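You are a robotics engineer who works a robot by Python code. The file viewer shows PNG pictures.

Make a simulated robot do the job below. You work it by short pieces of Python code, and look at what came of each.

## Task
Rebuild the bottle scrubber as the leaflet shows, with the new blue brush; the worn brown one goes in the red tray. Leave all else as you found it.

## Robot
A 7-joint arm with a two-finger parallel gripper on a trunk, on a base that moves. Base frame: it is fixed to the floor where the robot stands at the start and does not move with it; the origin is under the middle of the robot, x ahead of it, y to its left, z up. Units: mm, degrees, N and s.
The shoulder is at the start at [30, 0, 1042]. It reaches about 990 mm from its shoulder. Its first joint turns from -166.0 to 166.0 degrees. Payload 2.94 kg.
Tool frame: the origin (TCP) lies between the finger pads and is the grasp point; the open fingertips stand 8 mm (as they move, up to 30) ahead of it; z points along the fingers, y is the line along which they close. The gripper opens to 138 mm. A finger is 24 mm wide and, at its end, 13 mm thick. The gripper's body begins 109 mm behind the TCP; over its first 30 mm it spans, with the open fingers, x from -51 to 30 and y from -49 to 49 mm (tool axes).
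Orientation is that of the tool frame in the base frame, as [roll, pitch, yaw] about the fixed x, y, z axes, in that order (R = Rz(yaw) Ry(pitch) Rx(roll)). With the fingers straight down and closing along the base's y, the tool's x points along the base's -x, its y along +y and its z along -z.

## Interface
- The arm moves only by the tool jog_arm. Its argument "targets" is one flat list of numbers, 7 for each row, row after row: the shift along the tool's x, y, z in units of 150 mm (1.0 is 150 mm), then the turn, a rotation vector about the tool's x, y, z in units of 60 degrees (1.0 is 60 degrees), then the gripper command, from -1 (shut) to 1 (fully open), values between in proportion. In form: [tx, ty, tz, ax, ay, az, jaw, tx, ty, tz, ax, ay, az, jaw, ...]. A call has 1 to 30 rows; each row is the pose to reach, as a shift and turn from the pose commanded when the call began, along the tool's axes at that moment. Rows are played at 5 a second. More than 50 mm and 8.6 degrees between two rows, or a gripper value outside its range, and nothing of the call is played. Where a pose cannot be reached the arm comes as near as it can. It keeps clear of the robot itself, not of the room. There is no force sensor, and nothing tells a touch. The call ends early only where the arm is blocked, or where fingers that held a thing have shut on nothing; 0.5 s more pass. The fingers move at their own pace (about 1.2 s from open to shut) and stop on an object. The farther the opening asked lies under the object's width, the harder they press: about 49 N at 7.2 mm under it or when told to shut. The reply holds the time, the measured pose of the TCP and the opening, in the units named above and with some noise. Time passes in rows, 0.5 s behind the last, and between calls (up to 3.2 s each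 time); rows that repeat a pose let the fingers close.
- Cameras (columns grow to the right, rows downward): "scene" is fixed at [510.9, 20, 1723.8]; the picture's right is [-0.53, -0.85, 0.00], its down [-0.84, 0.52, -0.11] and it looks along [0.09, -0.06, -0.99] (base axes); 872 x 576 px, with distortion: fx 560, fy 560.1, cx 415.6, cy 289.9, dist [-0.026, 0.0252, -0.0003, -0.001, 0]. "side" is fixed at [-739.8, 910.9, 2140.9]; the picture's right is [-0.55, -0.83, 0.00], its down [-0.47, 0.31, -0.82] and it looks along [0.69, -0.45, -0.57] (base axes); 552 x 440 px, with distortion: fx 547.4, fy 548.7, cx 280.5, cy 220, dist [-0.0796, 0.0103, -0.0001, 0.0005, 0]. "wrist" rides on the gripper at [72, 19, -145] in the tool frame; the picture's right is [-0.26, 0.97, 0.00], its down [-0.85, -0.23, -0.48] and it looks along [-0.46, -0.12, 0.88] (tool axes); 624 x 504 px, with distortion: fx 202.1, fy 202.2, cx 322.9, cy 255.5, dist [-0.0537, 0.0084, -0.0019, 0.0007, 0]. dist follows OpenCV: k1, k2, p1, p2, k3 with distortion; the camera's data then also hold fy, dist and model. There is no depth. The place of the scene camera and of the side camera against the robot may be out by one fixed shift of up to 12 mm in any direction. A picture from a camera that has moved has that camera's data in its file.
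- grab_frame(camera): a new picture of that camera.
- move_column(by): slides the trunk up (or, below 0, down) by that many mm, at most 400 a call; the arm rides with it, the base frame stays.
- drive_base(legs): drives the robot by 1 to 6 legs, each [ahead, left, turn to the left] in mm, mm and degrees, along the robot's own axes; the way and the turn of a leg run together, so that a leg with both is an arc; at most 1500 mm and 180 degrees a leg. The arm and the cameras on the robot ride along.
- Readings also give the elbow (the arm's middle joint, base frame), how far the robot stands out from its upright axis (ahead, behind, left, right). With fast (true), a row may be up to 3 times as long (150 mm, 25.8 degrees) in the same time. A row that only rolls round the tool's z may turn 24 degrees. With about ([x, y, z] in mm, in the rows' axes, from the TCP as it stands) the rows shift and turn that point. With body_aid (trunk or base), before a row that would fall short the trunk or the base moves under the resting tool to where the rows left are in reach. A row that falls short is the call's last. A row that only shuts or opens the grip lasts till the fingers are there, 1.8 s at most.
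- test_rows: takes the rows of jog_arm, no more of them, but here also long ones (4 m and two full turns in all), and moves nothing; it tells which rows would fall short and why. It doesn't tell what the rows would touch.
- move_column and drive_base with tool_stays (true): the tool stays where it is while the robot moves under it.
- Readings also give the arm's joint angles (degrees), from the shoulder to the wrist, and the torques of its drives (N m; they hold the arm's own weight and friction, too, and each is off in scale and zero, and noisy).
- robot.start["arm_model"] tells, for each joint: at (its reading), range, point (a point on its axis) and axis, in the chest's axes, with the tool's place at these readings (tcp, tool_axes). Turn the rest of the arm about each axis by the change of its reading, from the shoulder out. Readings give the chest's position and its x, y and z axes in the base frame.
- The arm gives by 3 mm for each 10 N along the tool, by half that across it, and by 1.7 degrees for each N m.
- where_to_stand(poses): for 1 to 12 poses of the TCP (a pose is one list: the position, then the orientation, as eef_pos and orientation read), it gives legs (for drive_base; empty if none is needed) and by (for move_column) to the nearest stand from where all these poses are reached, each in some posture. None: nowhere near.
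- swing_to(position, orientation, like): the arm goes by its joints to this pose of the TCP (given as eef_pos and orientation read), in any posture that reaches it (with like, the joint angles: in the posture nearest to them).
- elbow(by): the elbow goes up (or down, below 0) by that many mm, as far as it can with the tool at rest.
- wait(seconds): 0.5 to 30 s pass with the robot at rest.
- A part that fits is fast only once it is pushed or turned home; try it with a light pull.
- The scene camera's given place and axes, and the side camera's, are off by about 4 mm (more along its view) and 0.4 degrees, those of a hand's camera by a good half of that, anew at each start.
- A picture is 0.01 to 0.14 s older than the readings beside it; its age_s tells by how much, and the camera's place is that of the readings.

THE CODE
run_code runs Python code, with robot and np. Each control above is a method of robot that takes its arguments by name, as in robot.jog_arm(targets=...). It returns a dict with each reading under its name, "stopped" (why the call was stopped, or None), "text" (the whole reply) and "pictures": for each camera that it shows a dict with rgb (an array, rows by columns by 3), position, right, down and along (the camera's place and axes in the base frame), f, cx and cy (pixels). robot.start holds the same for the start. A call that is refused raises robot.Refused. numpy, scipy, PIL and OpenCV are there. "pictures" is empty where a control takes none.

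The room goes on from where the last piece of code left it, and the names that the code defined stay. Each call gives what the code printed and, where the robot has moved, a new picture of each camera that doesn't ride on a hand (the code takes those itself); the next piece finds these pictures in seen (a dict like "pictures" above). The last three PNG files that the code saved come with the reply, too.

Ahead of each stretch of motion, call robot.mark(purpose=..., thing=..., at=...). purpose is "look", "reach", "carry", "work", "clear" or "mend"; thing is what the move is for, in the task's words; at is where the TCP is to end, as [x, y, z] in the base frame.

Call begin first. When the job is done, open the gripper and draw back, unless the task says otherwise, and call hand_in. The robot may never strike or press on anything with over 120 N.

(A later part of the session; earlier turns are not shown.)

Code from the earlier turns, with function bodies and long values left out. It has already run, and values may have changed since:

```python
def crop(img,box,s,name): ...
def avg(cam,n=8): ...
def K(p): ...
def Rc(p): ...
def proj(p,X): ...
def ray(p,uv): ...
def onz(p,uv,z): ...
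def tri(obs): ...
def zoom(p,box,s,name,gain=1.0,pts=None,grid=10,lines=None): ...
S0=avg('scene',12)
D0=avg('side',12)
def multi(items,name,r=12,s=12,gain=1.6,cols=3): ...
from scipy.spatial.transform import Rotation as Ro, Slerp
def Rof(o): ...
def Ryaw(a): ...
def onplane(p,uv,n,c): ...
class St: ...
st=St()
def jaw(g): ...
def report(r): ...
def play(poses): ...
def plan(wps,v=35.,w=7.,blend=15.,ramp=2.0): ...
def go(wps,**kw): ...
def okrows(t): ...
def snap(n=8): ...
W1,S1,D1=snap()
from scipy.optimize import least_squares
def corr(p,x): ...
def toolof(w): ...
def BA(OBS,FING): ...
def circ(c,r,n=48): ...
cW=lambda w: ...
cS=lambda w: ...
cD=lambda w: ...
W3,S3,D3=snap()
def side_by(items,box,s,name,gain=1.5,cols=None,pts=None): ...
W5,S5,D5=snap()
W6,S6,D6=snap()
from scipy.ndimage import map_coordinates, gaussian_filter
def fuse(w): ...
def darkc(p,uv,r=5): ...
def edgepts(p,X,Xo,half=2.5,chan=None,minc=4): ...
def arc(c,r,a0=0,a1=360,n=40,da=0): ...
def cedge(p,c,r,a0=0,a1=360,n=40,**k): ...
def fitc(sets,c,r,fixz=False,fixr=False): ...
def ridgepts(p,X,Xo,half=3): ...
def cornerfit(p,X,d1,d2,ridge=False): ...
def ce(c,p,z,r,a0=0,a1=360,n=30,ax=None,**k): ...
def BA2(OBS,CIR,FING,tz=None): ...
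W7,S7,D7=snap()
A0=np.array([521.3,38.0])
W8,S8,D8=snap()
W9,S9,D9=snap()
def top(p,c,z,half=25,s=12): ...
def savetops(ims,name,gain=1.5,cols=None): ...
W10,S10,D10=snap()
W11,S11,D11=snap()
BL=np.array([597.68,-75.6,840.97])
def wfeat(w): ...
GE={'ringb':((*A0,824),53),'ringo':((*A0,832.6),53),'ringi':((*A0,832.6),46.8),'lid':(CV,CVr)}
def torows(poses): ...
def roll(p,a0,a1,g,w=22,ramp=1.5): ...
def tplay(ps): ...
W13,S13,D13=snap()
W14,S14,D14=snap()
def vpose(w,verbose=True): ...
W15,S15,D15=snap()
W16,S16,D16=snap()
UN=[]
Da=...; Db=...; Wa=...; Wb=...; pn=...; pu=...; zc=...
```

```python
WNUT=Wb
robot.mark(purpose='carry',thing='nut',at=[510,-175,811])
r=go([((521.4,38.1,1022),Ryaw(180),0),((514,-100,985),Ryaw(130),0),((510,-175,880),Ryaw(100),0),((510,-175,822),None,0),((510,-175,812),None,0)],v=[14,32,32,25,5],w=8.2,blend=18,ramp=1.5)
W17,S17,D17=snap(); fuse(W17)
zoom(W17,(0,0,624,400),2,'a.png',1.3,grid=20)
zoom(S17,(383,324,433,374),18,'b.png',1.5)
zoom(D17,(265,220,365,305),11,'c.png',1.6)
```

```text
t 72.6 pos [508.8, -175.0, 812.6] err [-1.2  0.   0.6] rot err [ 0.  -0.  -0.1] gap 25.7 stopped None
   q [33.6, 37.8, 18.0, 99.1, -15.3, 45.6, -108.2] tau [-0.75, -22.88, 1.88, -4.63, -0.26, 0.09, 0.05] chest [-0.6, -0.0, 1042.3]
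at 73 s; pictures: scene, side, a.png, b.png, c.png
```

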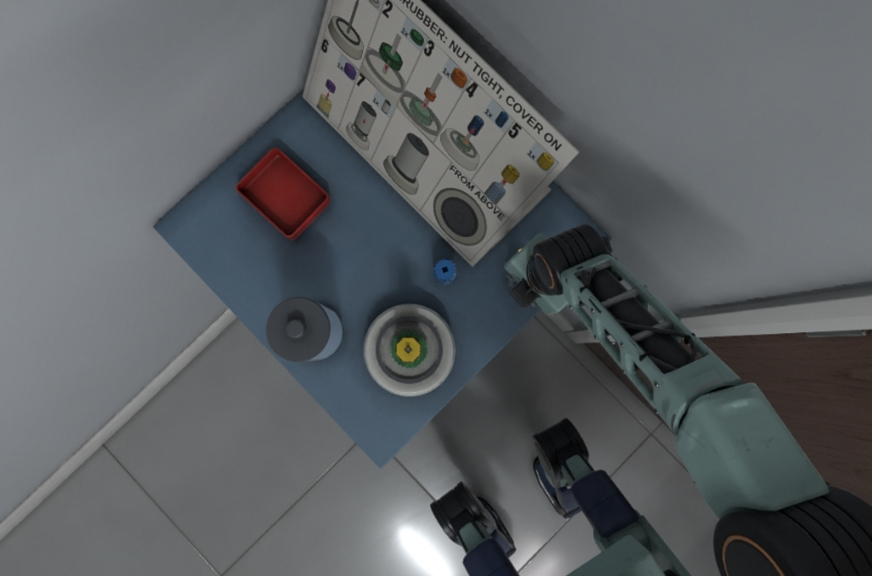

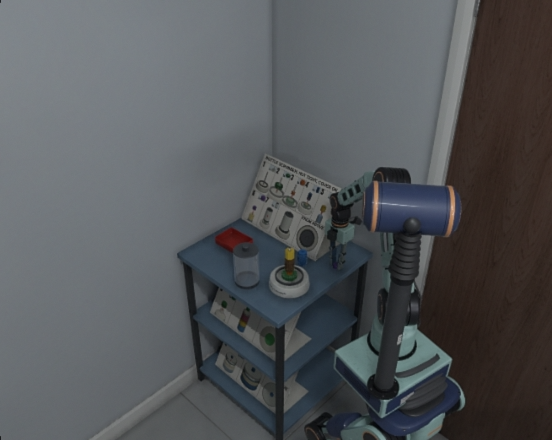

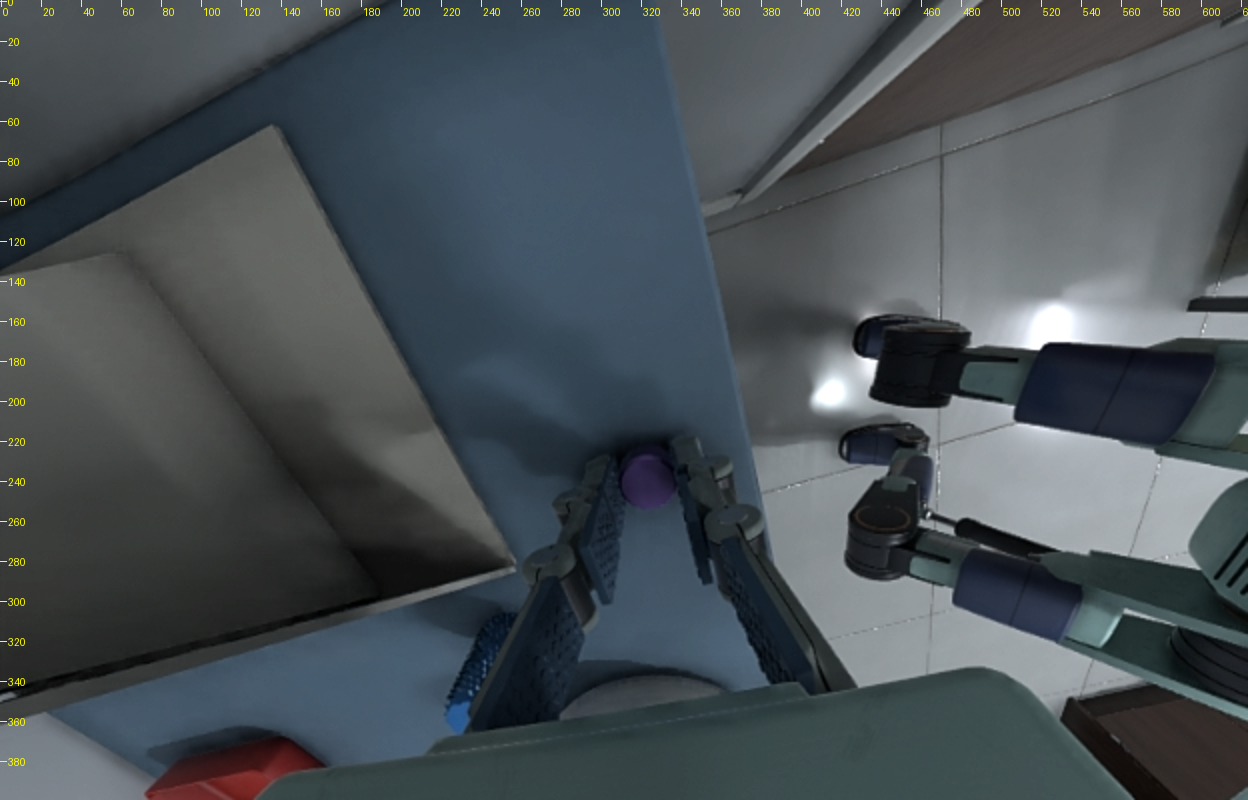

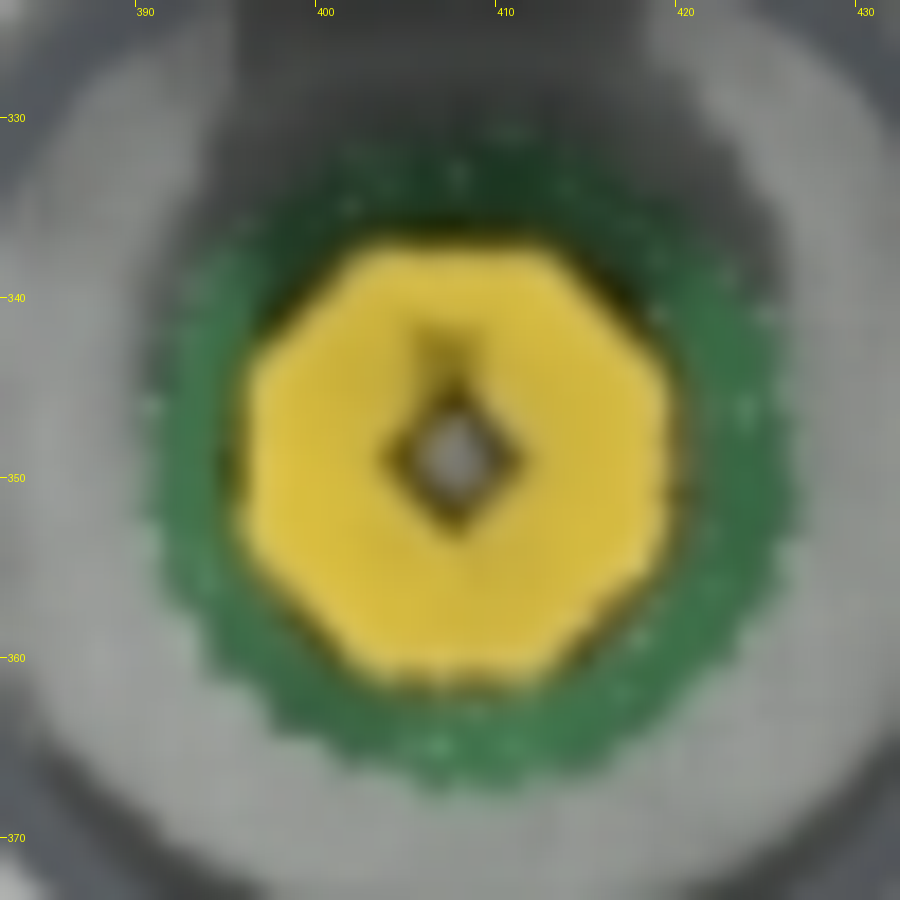

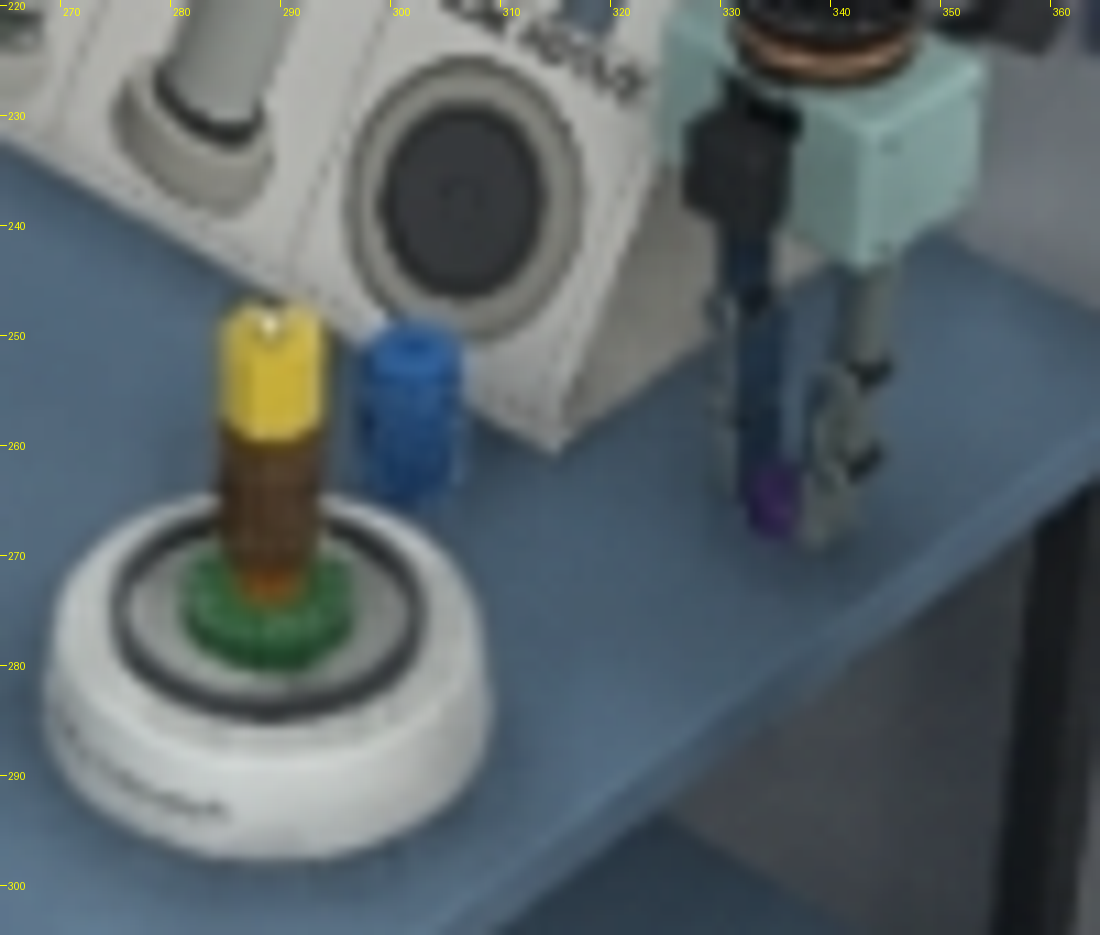

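```python
AM=robot.start['arm_model']
def fk(q):
    R=np.eye(3);t=np.zeros(3);Ps=[];Ax=[];Rs=[]
    for i in range(7):
        p=R@np.array(AM['point'][i])+t;a=R@np.array(AM['axis'][i]);a/=np.linalg.norm(a)
        Q=Ro.from_rotvec(a*(q[i]-AM['at'][i]),degrees=True).as_matrix();R=Q@R;t=Q@(t-p)+p
        Ps.append(p/1000);Ax.append(a);Rs.append(R)
    return np.array(Ps),np.array(Ax),Rs,(R@np.array(AM['tcp'])+t)/1000
def regr(q):
    Ps,Ax,Rs,tcp=fk(q); Y=np.zeros((7,35)); g=np.array([0,0,9.81])
    for l in range(7):
        for j in range(l+1):
            Y[j,4*l]=Ax[j]@np.cross(Ps[l]-Ps[j],g)
            for k in range(3): Y[j,4*l+1+k]=Ax[j]@np.cross(Rs[l][:,k],g)*(.1 if l<4 else .02)
    Y[:,28:]=np.diag([.3,.3,.3,.3,.2,.1,.05]); return Y
SIG=np.array([.4,.5,.35,.3,.1,.08,.04])
FREE=[robot.start]+[st.log[i][3] for i in (0,1,3,4,6,7)]+[st.log[-2][3]]
def fitg():
    global TH
    Y=np.vstack([regr(r['joint angles'])/SIG[:,None] for r in FREE]); y=np.concatenate([np.array(r['joint torques'])/SIG for r in FREE])
    TH=np.linalg.solve(Y.T@Y+np.eye(35),Y.T@y)
def force(r):
    q=r['joint angles'];Ps,Ax,Rs,tcp=fk(q); J=np.cross(Ax,tcp+[0,0,-.03]-Ps)
    d=np.array(r['joint torques'])-regr(q)@TH
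    return np.linalg.lstsq(-J/SIG[:,None],d/SIG,rcond=None)[0]
fitg()
for i,l in enumerate(st.log): print(i,l[3]['eef_pos'],force(l[3]))
def sqfit(p,c,z,a0,side=8.5,rad=8,rin=0,show=False):
    cuv=proj(p,(c[0],c[1],z))[0]; u0,v0=np.round(cuv).astype(int); h=13; ss=6
    gu=(np.arange((2*h+1)*ss)+.5)/ss-.5-h; U,V=np.meshgrid(gu+u0,gu+v0)
    XY=onz(p,np.c_[U.ravel(),V.ravel()],z)[:,:2].reshape(U.shape+(2,))
    img=p['rgbf'][v0-h:v0+h+1,u0-h:u0+h+1]@np.array([.299,.587,.114])
    Pc=XY.reshape(2*h+1,ss,2*h+1,ss,2).mean((1,3)); d=np.linalg.norm(Pc-np.array(c[:2]),axis=2); m=(d<rad)&(d>=rin)
    def res(x):
        a=np.radians(x[2]); D=XY-x[:2]; e=np.maximum(abs(D@[np.cos(a),np.sin(a)]),abs(D@[-np.sin(a),np.cos(a)]))
        M=np.clip((x[3]/2-e)/.3+.5,0,1); M=gaussian_filter(M,abs(x[4])*ss).reshape(2*h+1,ss,2*h+1,ss).mean((1,3))
        return ((x[5]**1.6*(1-M)+abs(x[6])**1.6*M)**(1/1.6)-img)[m]
    s=least_squares(res,[c[0],c[1],a0,side,.4,np.percentile(img[m],80),img[m].min()],diff_step=None,x_scale=[1,1,10,1,.3,10,10])
    return s.x,round(float(np.sqrt((s.fun**2).mean())),1)
for n,p in [('S0',cS(S0)),('W1',cW(W1)),('W3',cW(W3)),('W5',cW(W5)),('W6',cW(W6)),('W7',cW(W7)),('W8',cW(W8)),('W9',cW(W9)),('W10',cW(W10)),('W11',cW(W11)),('W13',cW(W13)),('W14',cW(W14)),('W16',cW(W16))]:
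    print(n,sqfit(p,BL,841,-12))
print('yellow',sqfit(cS(S17),A0,945,13,rin=3.3))
```

```text
0 [488.7, -36.1, 1058.4] [ 0.06 -0.14  0.83]
1 [520.6, 38.5, 1030.5] [-0.16 -0.18 -0.21]
2 [522.2, 38.7, 1008.4] [0.03 0.18 1.2 ]
3 [522.3, 38.3, 1016.2] [ 0.15 -0.06 -1.34]
4 [629.3, 154.9, 990.6] [ 0.15  0.08 -1.08]
5 [628.7, 156.2, 964.1] [0.45 0.56 9.01]
6 [629.2, 155.5, 1003.3] [0.16 0.2  0.29]
7 [520.8, 38.9, 997.1] [-0.16  0.05  0.22]
8 [522.4, 38.6, 979.1] [-0.22  0.43  0.96]
9 [521.7, 37.8, 978.3] [-1.74  1.68  3.15]
10 [521.5, 37.6, 978.7] [-2.76  1.49  0.65]
11 [522.0, 37.8, 978.6] [ 0.47 -0.14 -8.4 ]
12 [522.0, 38.0, 978.7] [  0.74  -0.36 -24.91]
13 [520.4, 37.9, 978.9] [-0.2   0.85 -0.23]
14 [521.2, 38.5, 979.5] [-0.97  2.09 -9.47]
15 [521.6, 38.5, 979.9] [-0.41 -0.3   0.19]
16 [521.2, 37.5, 982.2] [ -2.22   1.51 -10.08]
17 [521.2, 37.5, 982.7] [-0.35 -0.59  0.49]
18 [521.5, 39.4, 982.8] [-2.26  0.45 -9.72]
19 [522.0, 39.5, 982.4] [ 0.56  0.45 -0.45]
20 [522.2, 38.0, 986.8] [-0.18  0.14  1.49]
21 [508.8, -175.0, 812.6] [-0.81  0.31  5.4 ]
S0 (array([597.93, -75.76, -14.29,   8.55,   0.43,  65.97,  10.54]), 1.5)
W1 (array([597.38, -76.06, -16.77,   8.65,   0.19,  64.59,  17.11]), 1.2)
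W3 (array([596.95, -75.65, -17.79,   8.57,   0.35,  63.29,  22.51]), 1.9)
W5 (array([598.3 , -75.51, -18.58,   8.59,   0.46,  66.54,   9.31]), 3.4)
W6 (array([598.33, -74.77, -15.72,   8.58,   0.38,  64.21,  10.63]), 4.9)
W7 (array([597.01, -75.63, -15.08,   8.53,   0.45,  66.65,   5.08]), 4.0)
W8 (array([598.34, -76.3 , -15.42,   8.67,   0.42,  66.13,   5.83]), 3.1)
W9 (array([598.16, -75.82, -16.41,   8.74,   0.36,  68.96,   8.68]), 3.4)
W10 (array([597.6 , -75.44, -14.15,   8.58,   0.18,  66.31,  20.11]), 2.2)
W11 (array([598.59, -75.38, -16.22,   8.71,   0.16,  61.8 ,   7.31]), 3.6)
W13 (array([598.1 , -76.07, -16.61,   8.64,   0.32,  64.64,   6.12]), 3.4)
W14 (array([597.88, -75.78, -14.77,   8.73,   0.39,  63.79,   6.25]), 2.7)
W16 (array([597.61, -76.33, -14.81,   8.72,   0.47,  64.68,   5.78]), 2.9)
yellow (array([521.25,  38.04,  13.33,   8.95,   0.58, 111.05,  46.62]), 9.5)
at 73 s; pictures: none, as the robot has not moved
```

```python
def octfit(p,c,z,a0,half=16.9,chan=None,ks=range(8)):
    E=[]
    for k in ks:
        a=np.radians(a0+45*k); n=np.array([np.cos(a),np.sin(a),0]); t=np.array([-n[1],n[0],0])
        X=np.array([c[0],c[1],z])+half*n+np.linspace(-4.5,4.5,10)[:,None]*t; e=edgepts(p,X,X+t,half=2,chan=chan)
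        if len(e): E.append((k,onz(p,e,z)[:,:2]))
    f=lambda x:np.concatenate([(e-x[:2])@[np.cos(np.radians(x[2]+45*k)),np.sin(np.radians(x[2]+45*k))]-x[3] for k,e in E])
    s=least_squares(f,[c[0],c[1],a0,half],loss='soft_l1',f_scale=.2); return s.x,np.median(abs(s.fun)).round(2)
x,m=octfit(cS(S17),A0,945,13); print(x,m)
assert abs(x[2]-13)<2
YA=90+x[2]
NUTP=st.p.copy()
def gplan(g,wps,**k):
    g0=st.g; st.g=g
    try: return [(st.p.copy(),st.R,g)]+plan(wps,**k)
    finally: st.g=g0
robot.mark(purpose='clear',thing='nut',at=[510,-175,850])
r=tplay(gplan(50,[((510,-175,850),None,50)],v=20,ramp=1))
W18,S18,D18=snap(); fuse(W18); FREE.append(st.log[-1][3])
robot.mark(purpose='reach',thing='yellow sleeve',at=[521.3,38,949])
r=tplay(plan([((515,-70,1015),Ryaw(YA),50),((521.3,38,1020),None,50),((521.3,38,985),None,50)],v=[35,30,14],blend=30,ramp=1.5))
W19,S19,D19=snap(); fuse(W19); FREE.append(st.log[-1][3]); fitg(); vpose(W19)
side_by([W17,W18],(280,180,370,270),7,'a.png',2)
pts=np.concatenate([arc((*A0,z),18.3,x[2]+22.5,x[2]+382.5,9) for z in (916,945)])
zoom(W19,(280,170,370,260),11,'b.png',1.6,pts=proj(cW(W19),pts))
```

```text
[520.78  37.99  12.87  15.94] 0.11
t 74.2 pos [510.0, -175.6, 849.8] err [ 0.  -0.6 -0.2] rot err [ 0.02 -0.1  -0.1 ] gap 49.5 stopped None
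   q [34.4, 34.2, 19.2, 98.2, -14.0, 50.0, -109.2] tau [0.2, -23.53, 1.87, -5.72, -0.23, 0.3, -0.01] chest [-0.5, -0.1, 1042.3]
t 77.5 pos [522.0, 40.0, 986.0] err [0.7 2.  1. ] rot err [0.08 0.12 0.13] gap 49.5 stopped None
   q [16.5, 22.8, 27.3, 92.7, -11.0, 67.4, -89.8] tau [0.37, -21.73, 2.02, -6.07, -0.16, 0.23, 0.01] chest [-0.4, -0.1, 1042.3]
[522.48  39.26 985.95] [522.7   38.19 984.61] 0.45
at 77 s; pictures: scene, side, a.png, b.png
```

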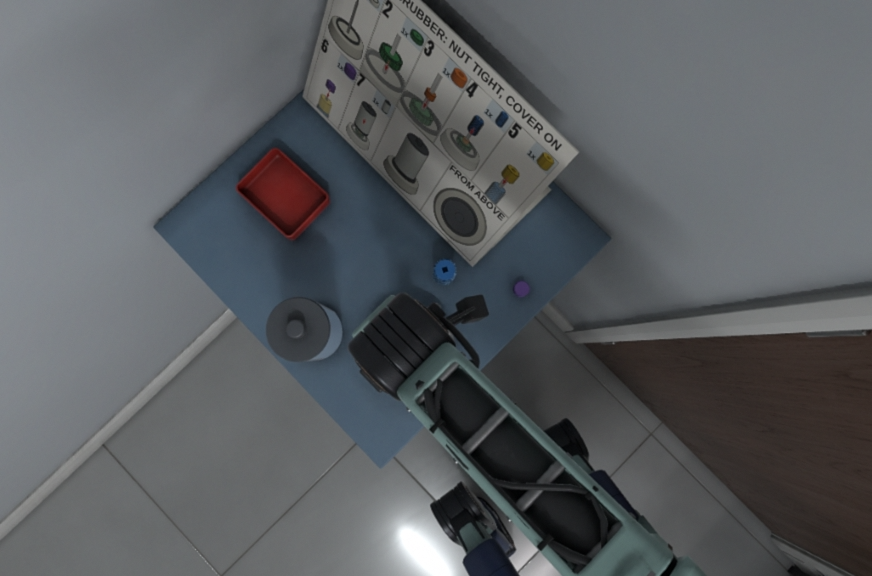

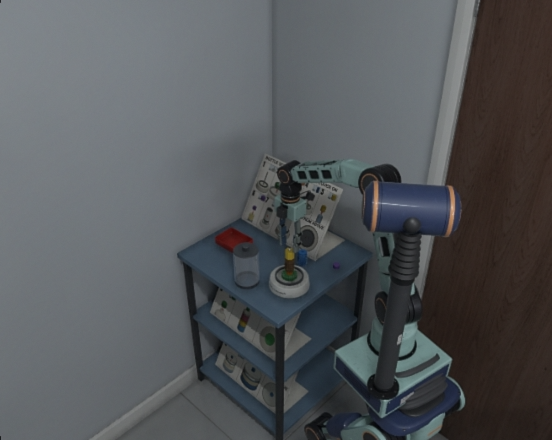

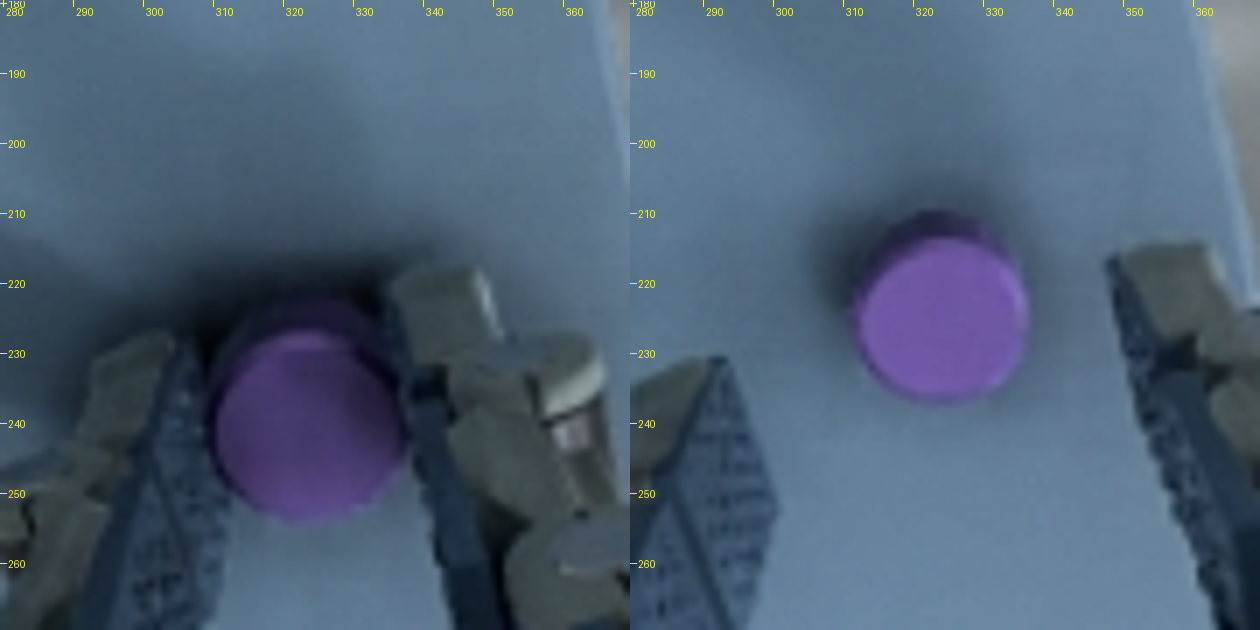

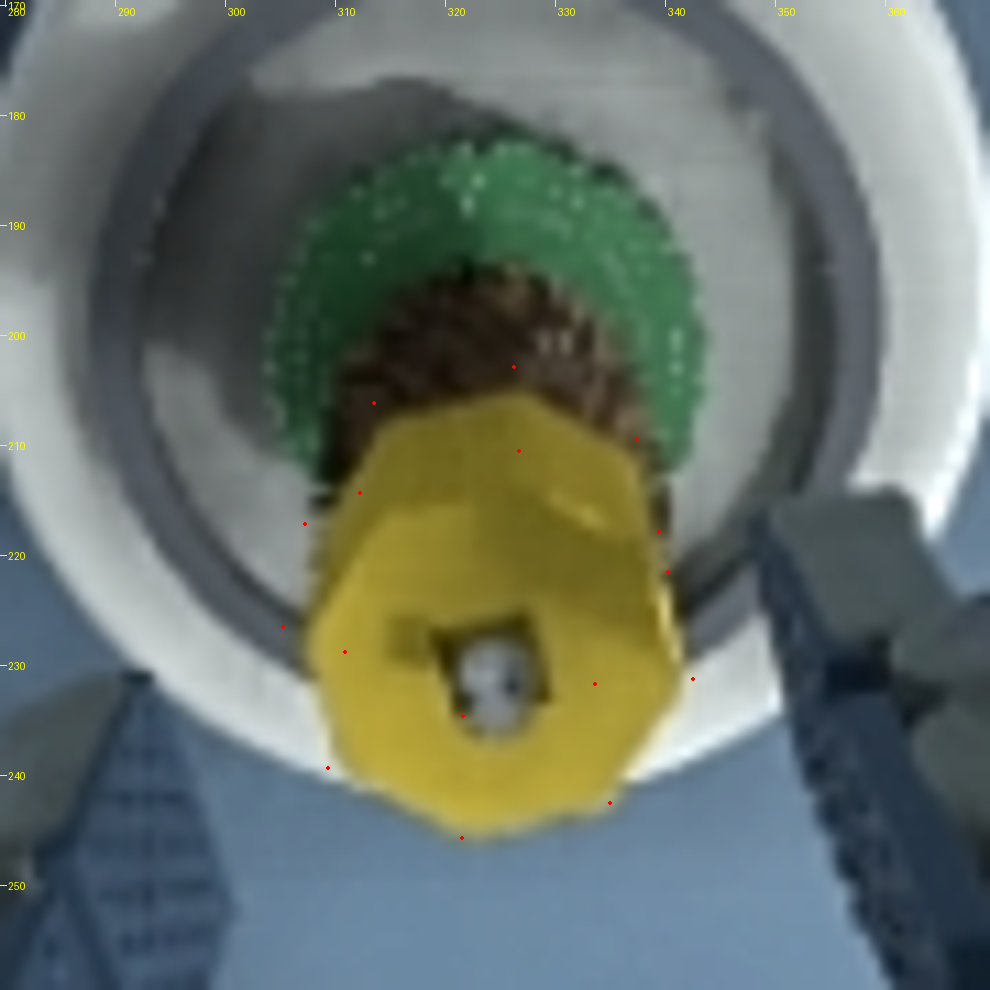

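```python
robot.mark(purpose='reach',thing='yellow sleeve',at=[521,38,950])
ps=plan([((520.6,37.9,950),None,44)],v=14,ramp=1.5); ps.append((ps[-1][0],ps[-1][1],0))
r=tplay(ps); print(force(r))
W20,S20,D20=snap(); fuse(W20); vpose(W20)
robot.mark(purpose='carry',thing='yellow sleeve',at=[505,-105,813])
r=tplay(plan([((520.6,37.9,973),None,0)],v=9,ramp=1)); print(force(r))
W21,S21,D21=snap(); fuse(W21); vpose(W21)
side_by([W20,W21],(270,135,380,280),6.5,'a.png',1.6)
side_by([D20,D21],(260,215,320,305),10,'c.png')
```

```text
t 79.5 pos [520.1, 36.8, 951.9] err [-0.5 -1.1  1.9] rot err [ 0.   -0.    0.13] gap 33.7 stopped None
   q [16.3, 24.3, 26.6, 96.4, -12.1, 62.1, -89.0] tau [-0.34, -21.11, 2.03, -5.28, -0.1, 0.63, 0.07] chest [-0.2, -0.1, 1042.3]
[ 1.23 -0.04  1.43]
[520.39  37.13 951.72] [521.39  36.51 950.41] 0.35
t 80.7 pos [520.1, 37.2, 972.5] err [-0.5 -0.7 -0.5] rot err [ 0.04 -0.19  0.13] gap 33.7 stopped None
   q [16.5, 22.9, 27.0, 94.6, -11.3, 65.2, -89.6] tau [-0.05, -22.22, 2.09, -6.0, -0.12, 0.86, 0.05] chest [-0.1, -0.1, 1042.3]
[ 1.97  0.25 -1.38]
[520.21  37.54 972.76] [520.98  36.59 972.56] 0.43
at 81 s; pictures: scene, side, a.png, c.png
```

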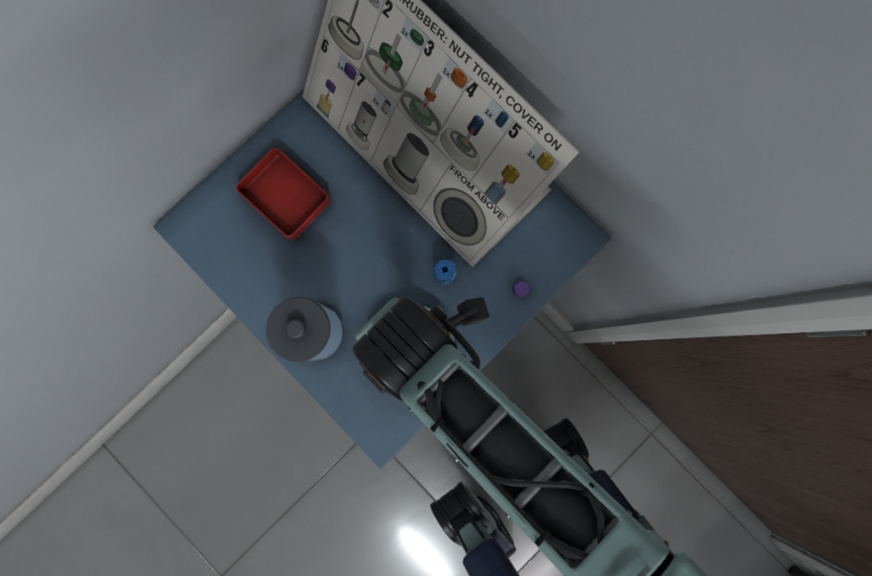

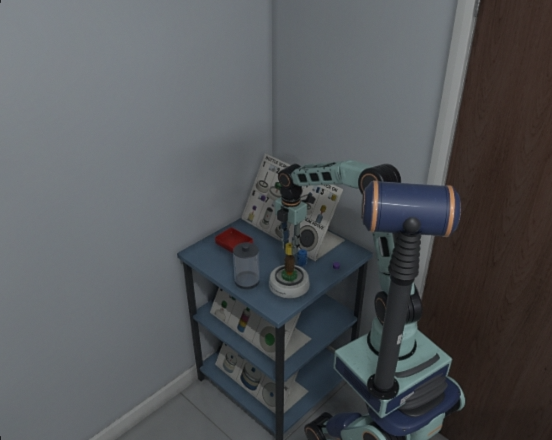

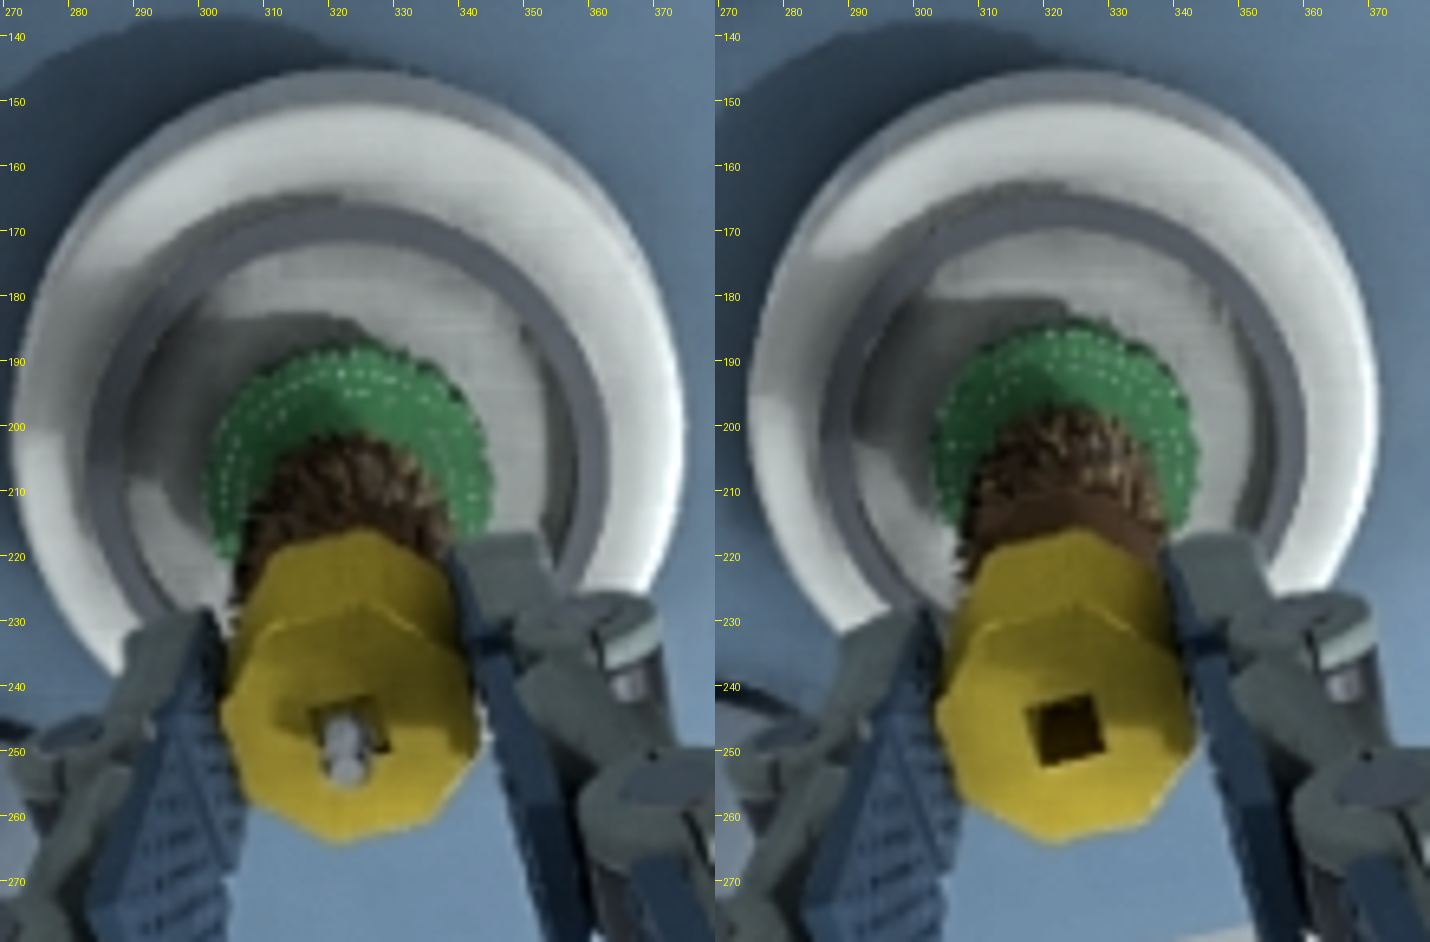

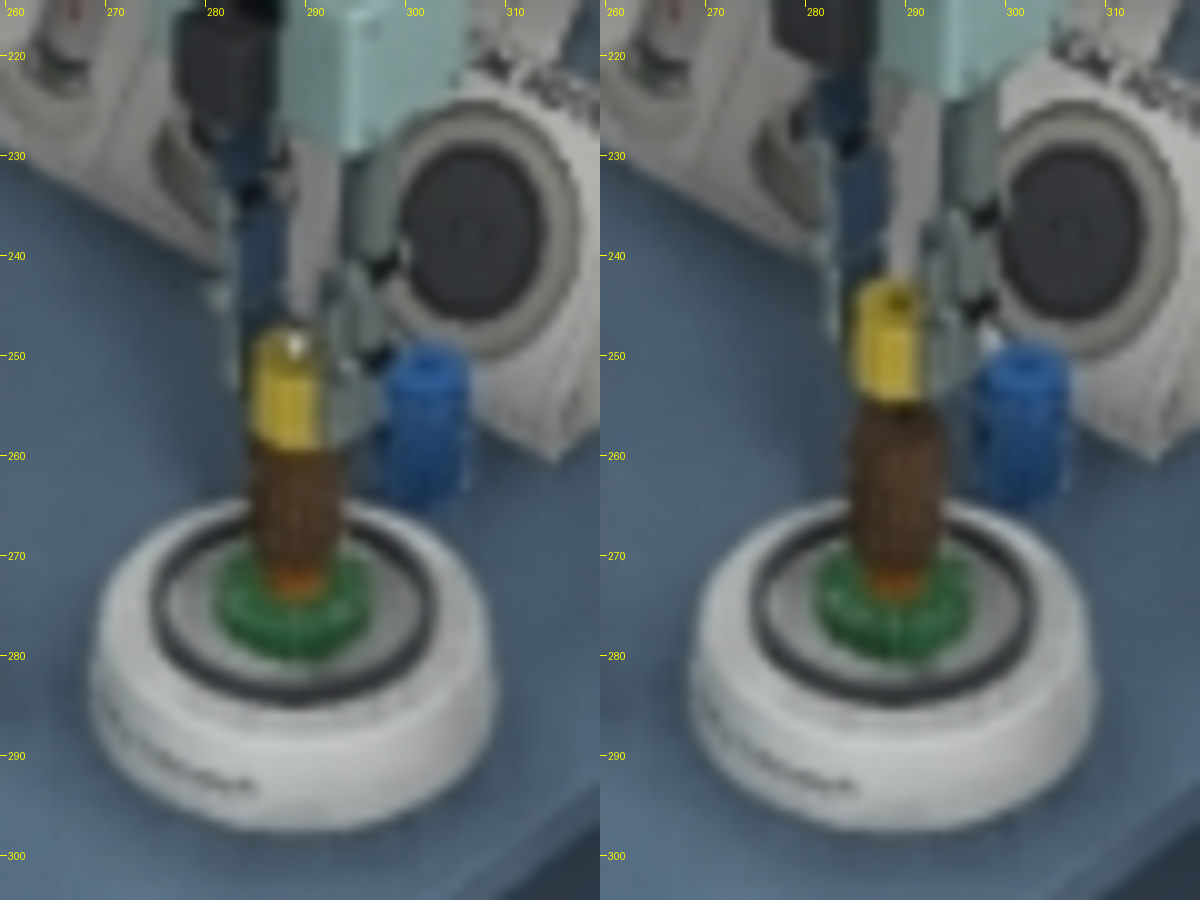

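```python
robot.mark(purpose='carry',thing='yellow sleeve',at=[500,-108,815])
r=tplay(plan([((520.8,37.9,1018),None,0),((505,-75,990),None,0),((500,-108,900),None,0),((500,-108,826),None,0),((500,-108,815),None,0)],v=[14,32,32,25,5],blend=18,ramp=1.5)); print(force(r))
W22,S22,D22=snap(16); fuse(W22)
side_by([W21,W22],(280,190,370,280),7,'a.png',2)
zoom(S22,(383,324,433,374),18,'b.png',2.5)
zoom(D22,(265,220,365,305),11,'c.png',1.6)
```

```text
t 84.3 pos [500.8, -107.2, 816.0] err [0.8 0.8 1. ] rot err [0.19 0.04 0.13] gap 33.7 stopped None
   q [27.7, 34.1, 18.8, 105.5, -15.3, 43.0, -103.6] tau [0.67, -20.02, 1.68, -4.68, -0.37, -0.32, 0.03] chest [-0.9, 0.1, 1042.4]
[-2.2   1.07  7.45]
at 84 s; pictures: scene, side, a.png, b.png, c.png
```

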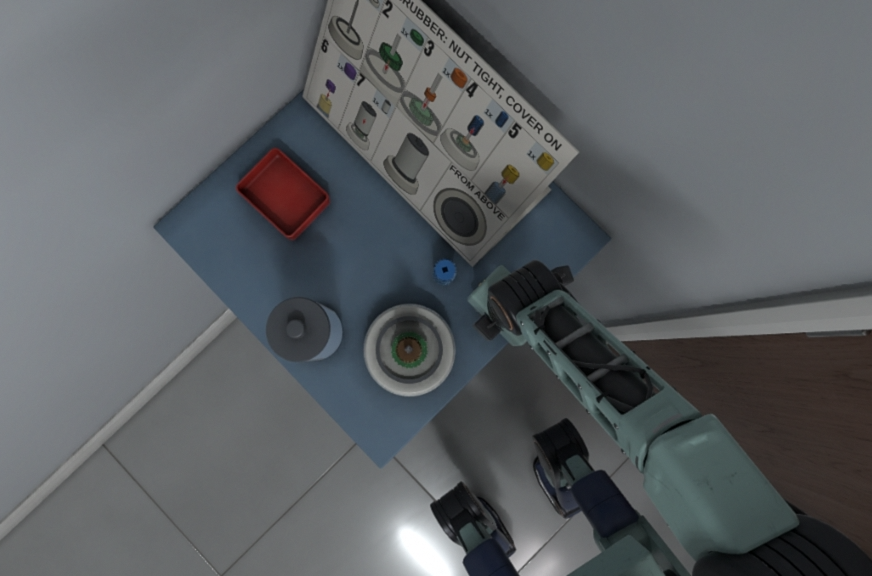

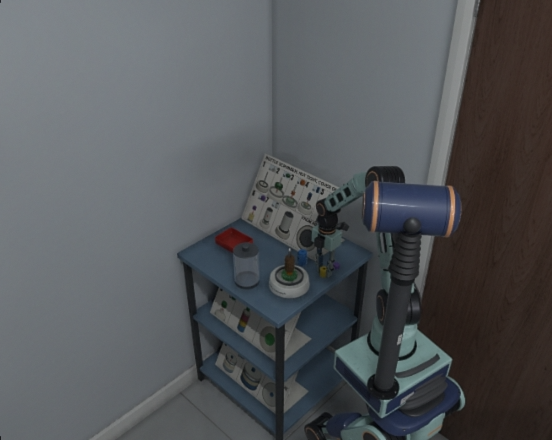

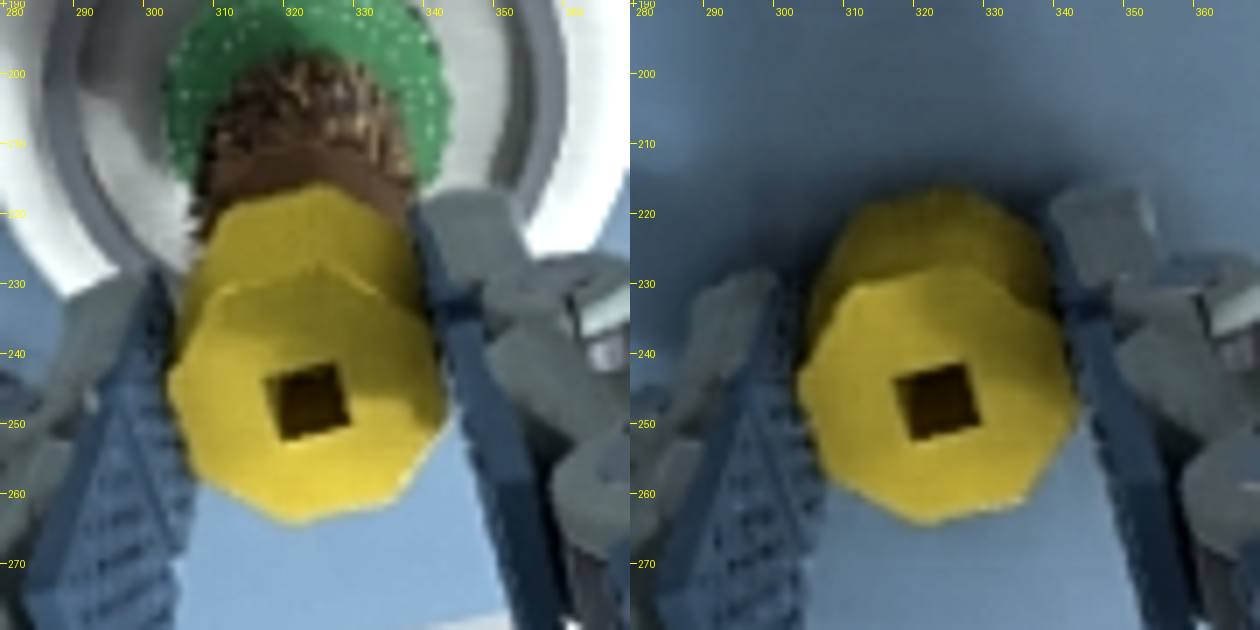

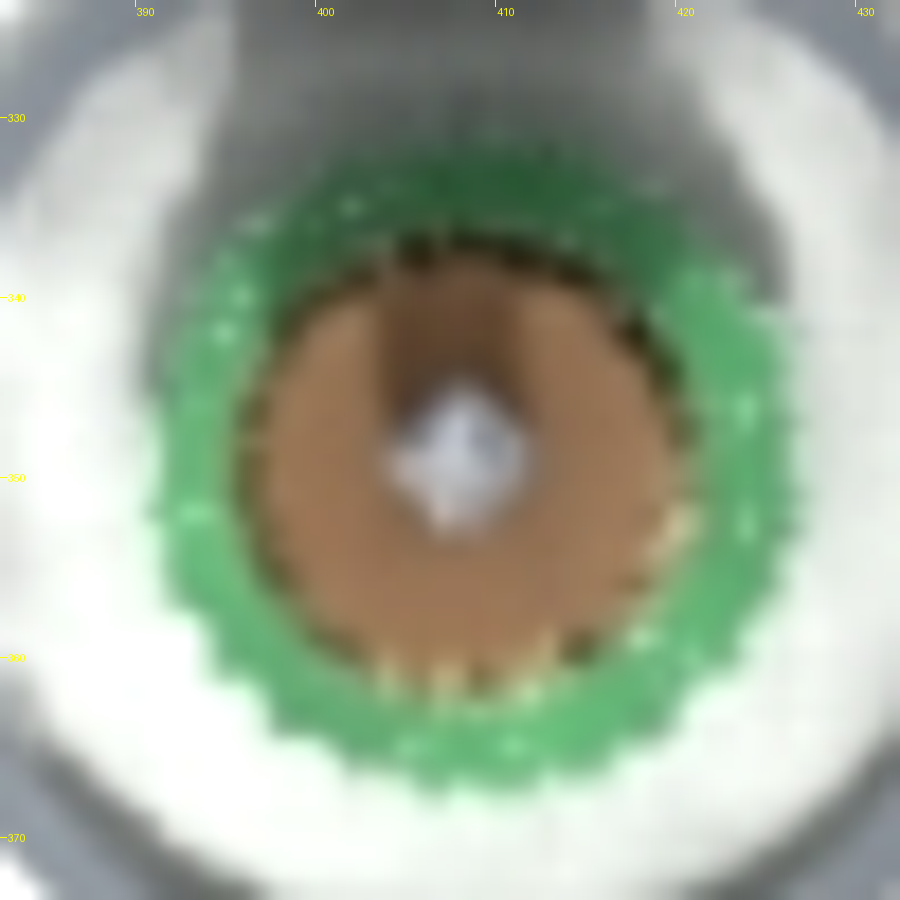

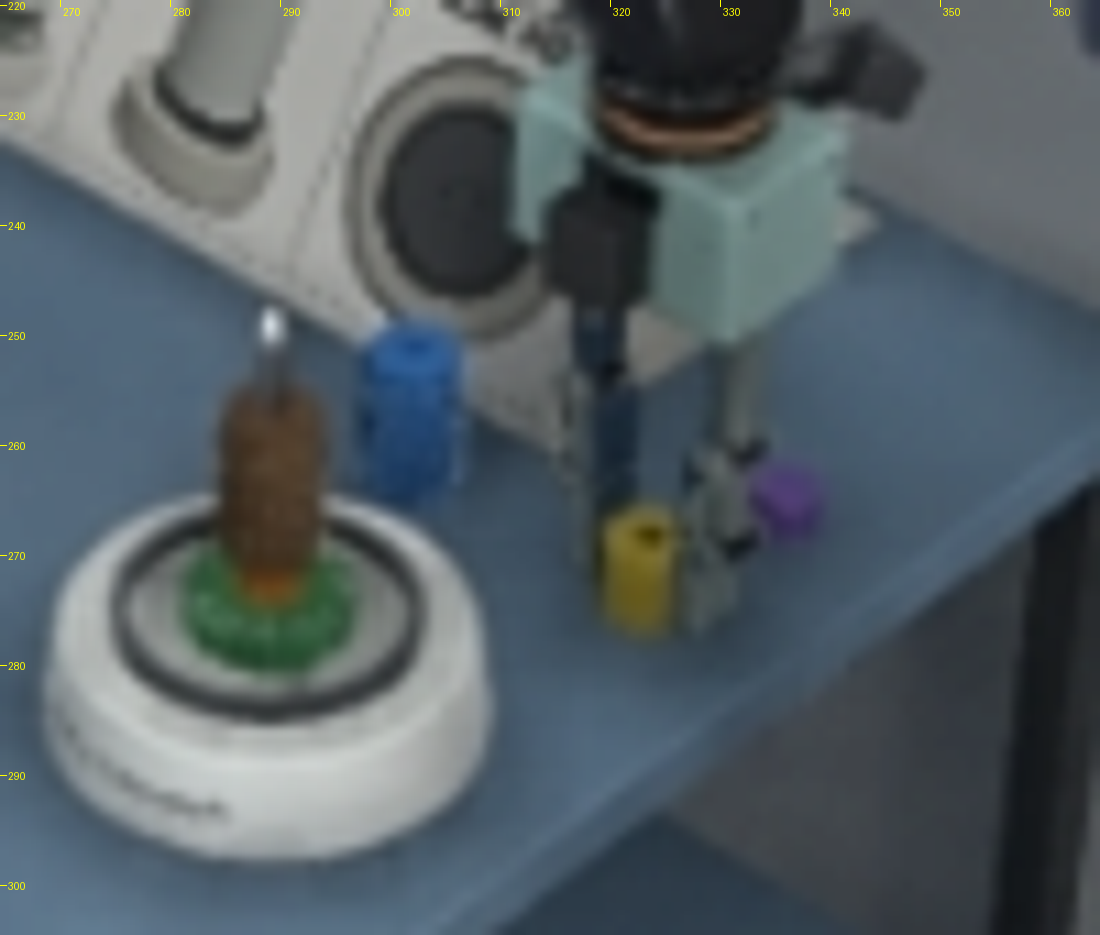

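```python
SLP=st.p.copy(); YB=YA-90
robot.mark(purpose='clear',thing='yellow sleeve',at=[500,-108,860])
r=tplay(gplan(52,[((500,-108,860),None,52)],v=20,ramp=1))
W23,S23,D23=snap(); fuse(W23); FREE.append(st.log[-1][3])
robot.mark(purpose='reach',thing='worn brown brush',at=[521.3,38,913])
r=tplay(plan([((505,-70,1010),Ryaw(55),52),((521,38,1015),Ryaw(YB+5),52),((521,38,962),Ryaw(YB),52)],v=[35,30,16],w=8.2,blend=30,ramp=1.5))
W24,S24,D24=snap(16); fuse(W24); FREE.append(st.log[-1][3]); fitg(); vpose(W24)
pts=np.concatenate([arc((*A0,z),5.66,YB+45,YB+405,5) for z in (913,944)]+[circ((*A0,913),16,16)])
zoom(W24,(295,200,350,260),17,'b.png',2.0,pts=proj(cW(W24),pts))
side_by([W22,W23],(280,190,370,280),7,'a.png',2)
print(onz(cS(S0),[(236,187),(275,147),(328,196),(289,237)],807))
print(tri([(cS(S0),(289,236.5)),(cD(D0),(236,249.5))]))
```

```text
t 86.1 pos [499.3, -107.9, 859.8] err [-0.7  0.1 -0.2] rot err [0.19 0.04 0.13] gap 51.9 stopped None
   q [29.1, 29.6, 20.5, 104.1, -13.3, 48.6, -105.2] tau [-0.04, -21.56, 2.06, -5.88, -0.22, 0.33, -0.02] chest [-0.4, -0.1, 1042.3]
t 89.7 pos [521.9, 37.2, 961.8] err [ 0.9 -0.8 -0.2] rot err [0.08 0.12 0.13] gap 51.9 stopped None
   q [4.0, 22.1, 10.6, 95.4, -4.4, 63.0, -5.2] tau [0.01, -22.24, 1.02, -6.49, -0.32, 0.21, 0.05] chest [-0.3, -0.1, 1042.3]
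[521.6  37.  961.9] [521.51  37.18 961.6 ] 0.36
[[901.07 142.69 807.  ]
 [926.64  52.71 807.  ]
 [807.14  19.92 807.  ]
 [781.33 110.03 807.  ]]
(array([782.34, 110.63, 809.82]), [1.6, 1.6])
at 90 s; pictures: scene, side, b.png, a.png
```

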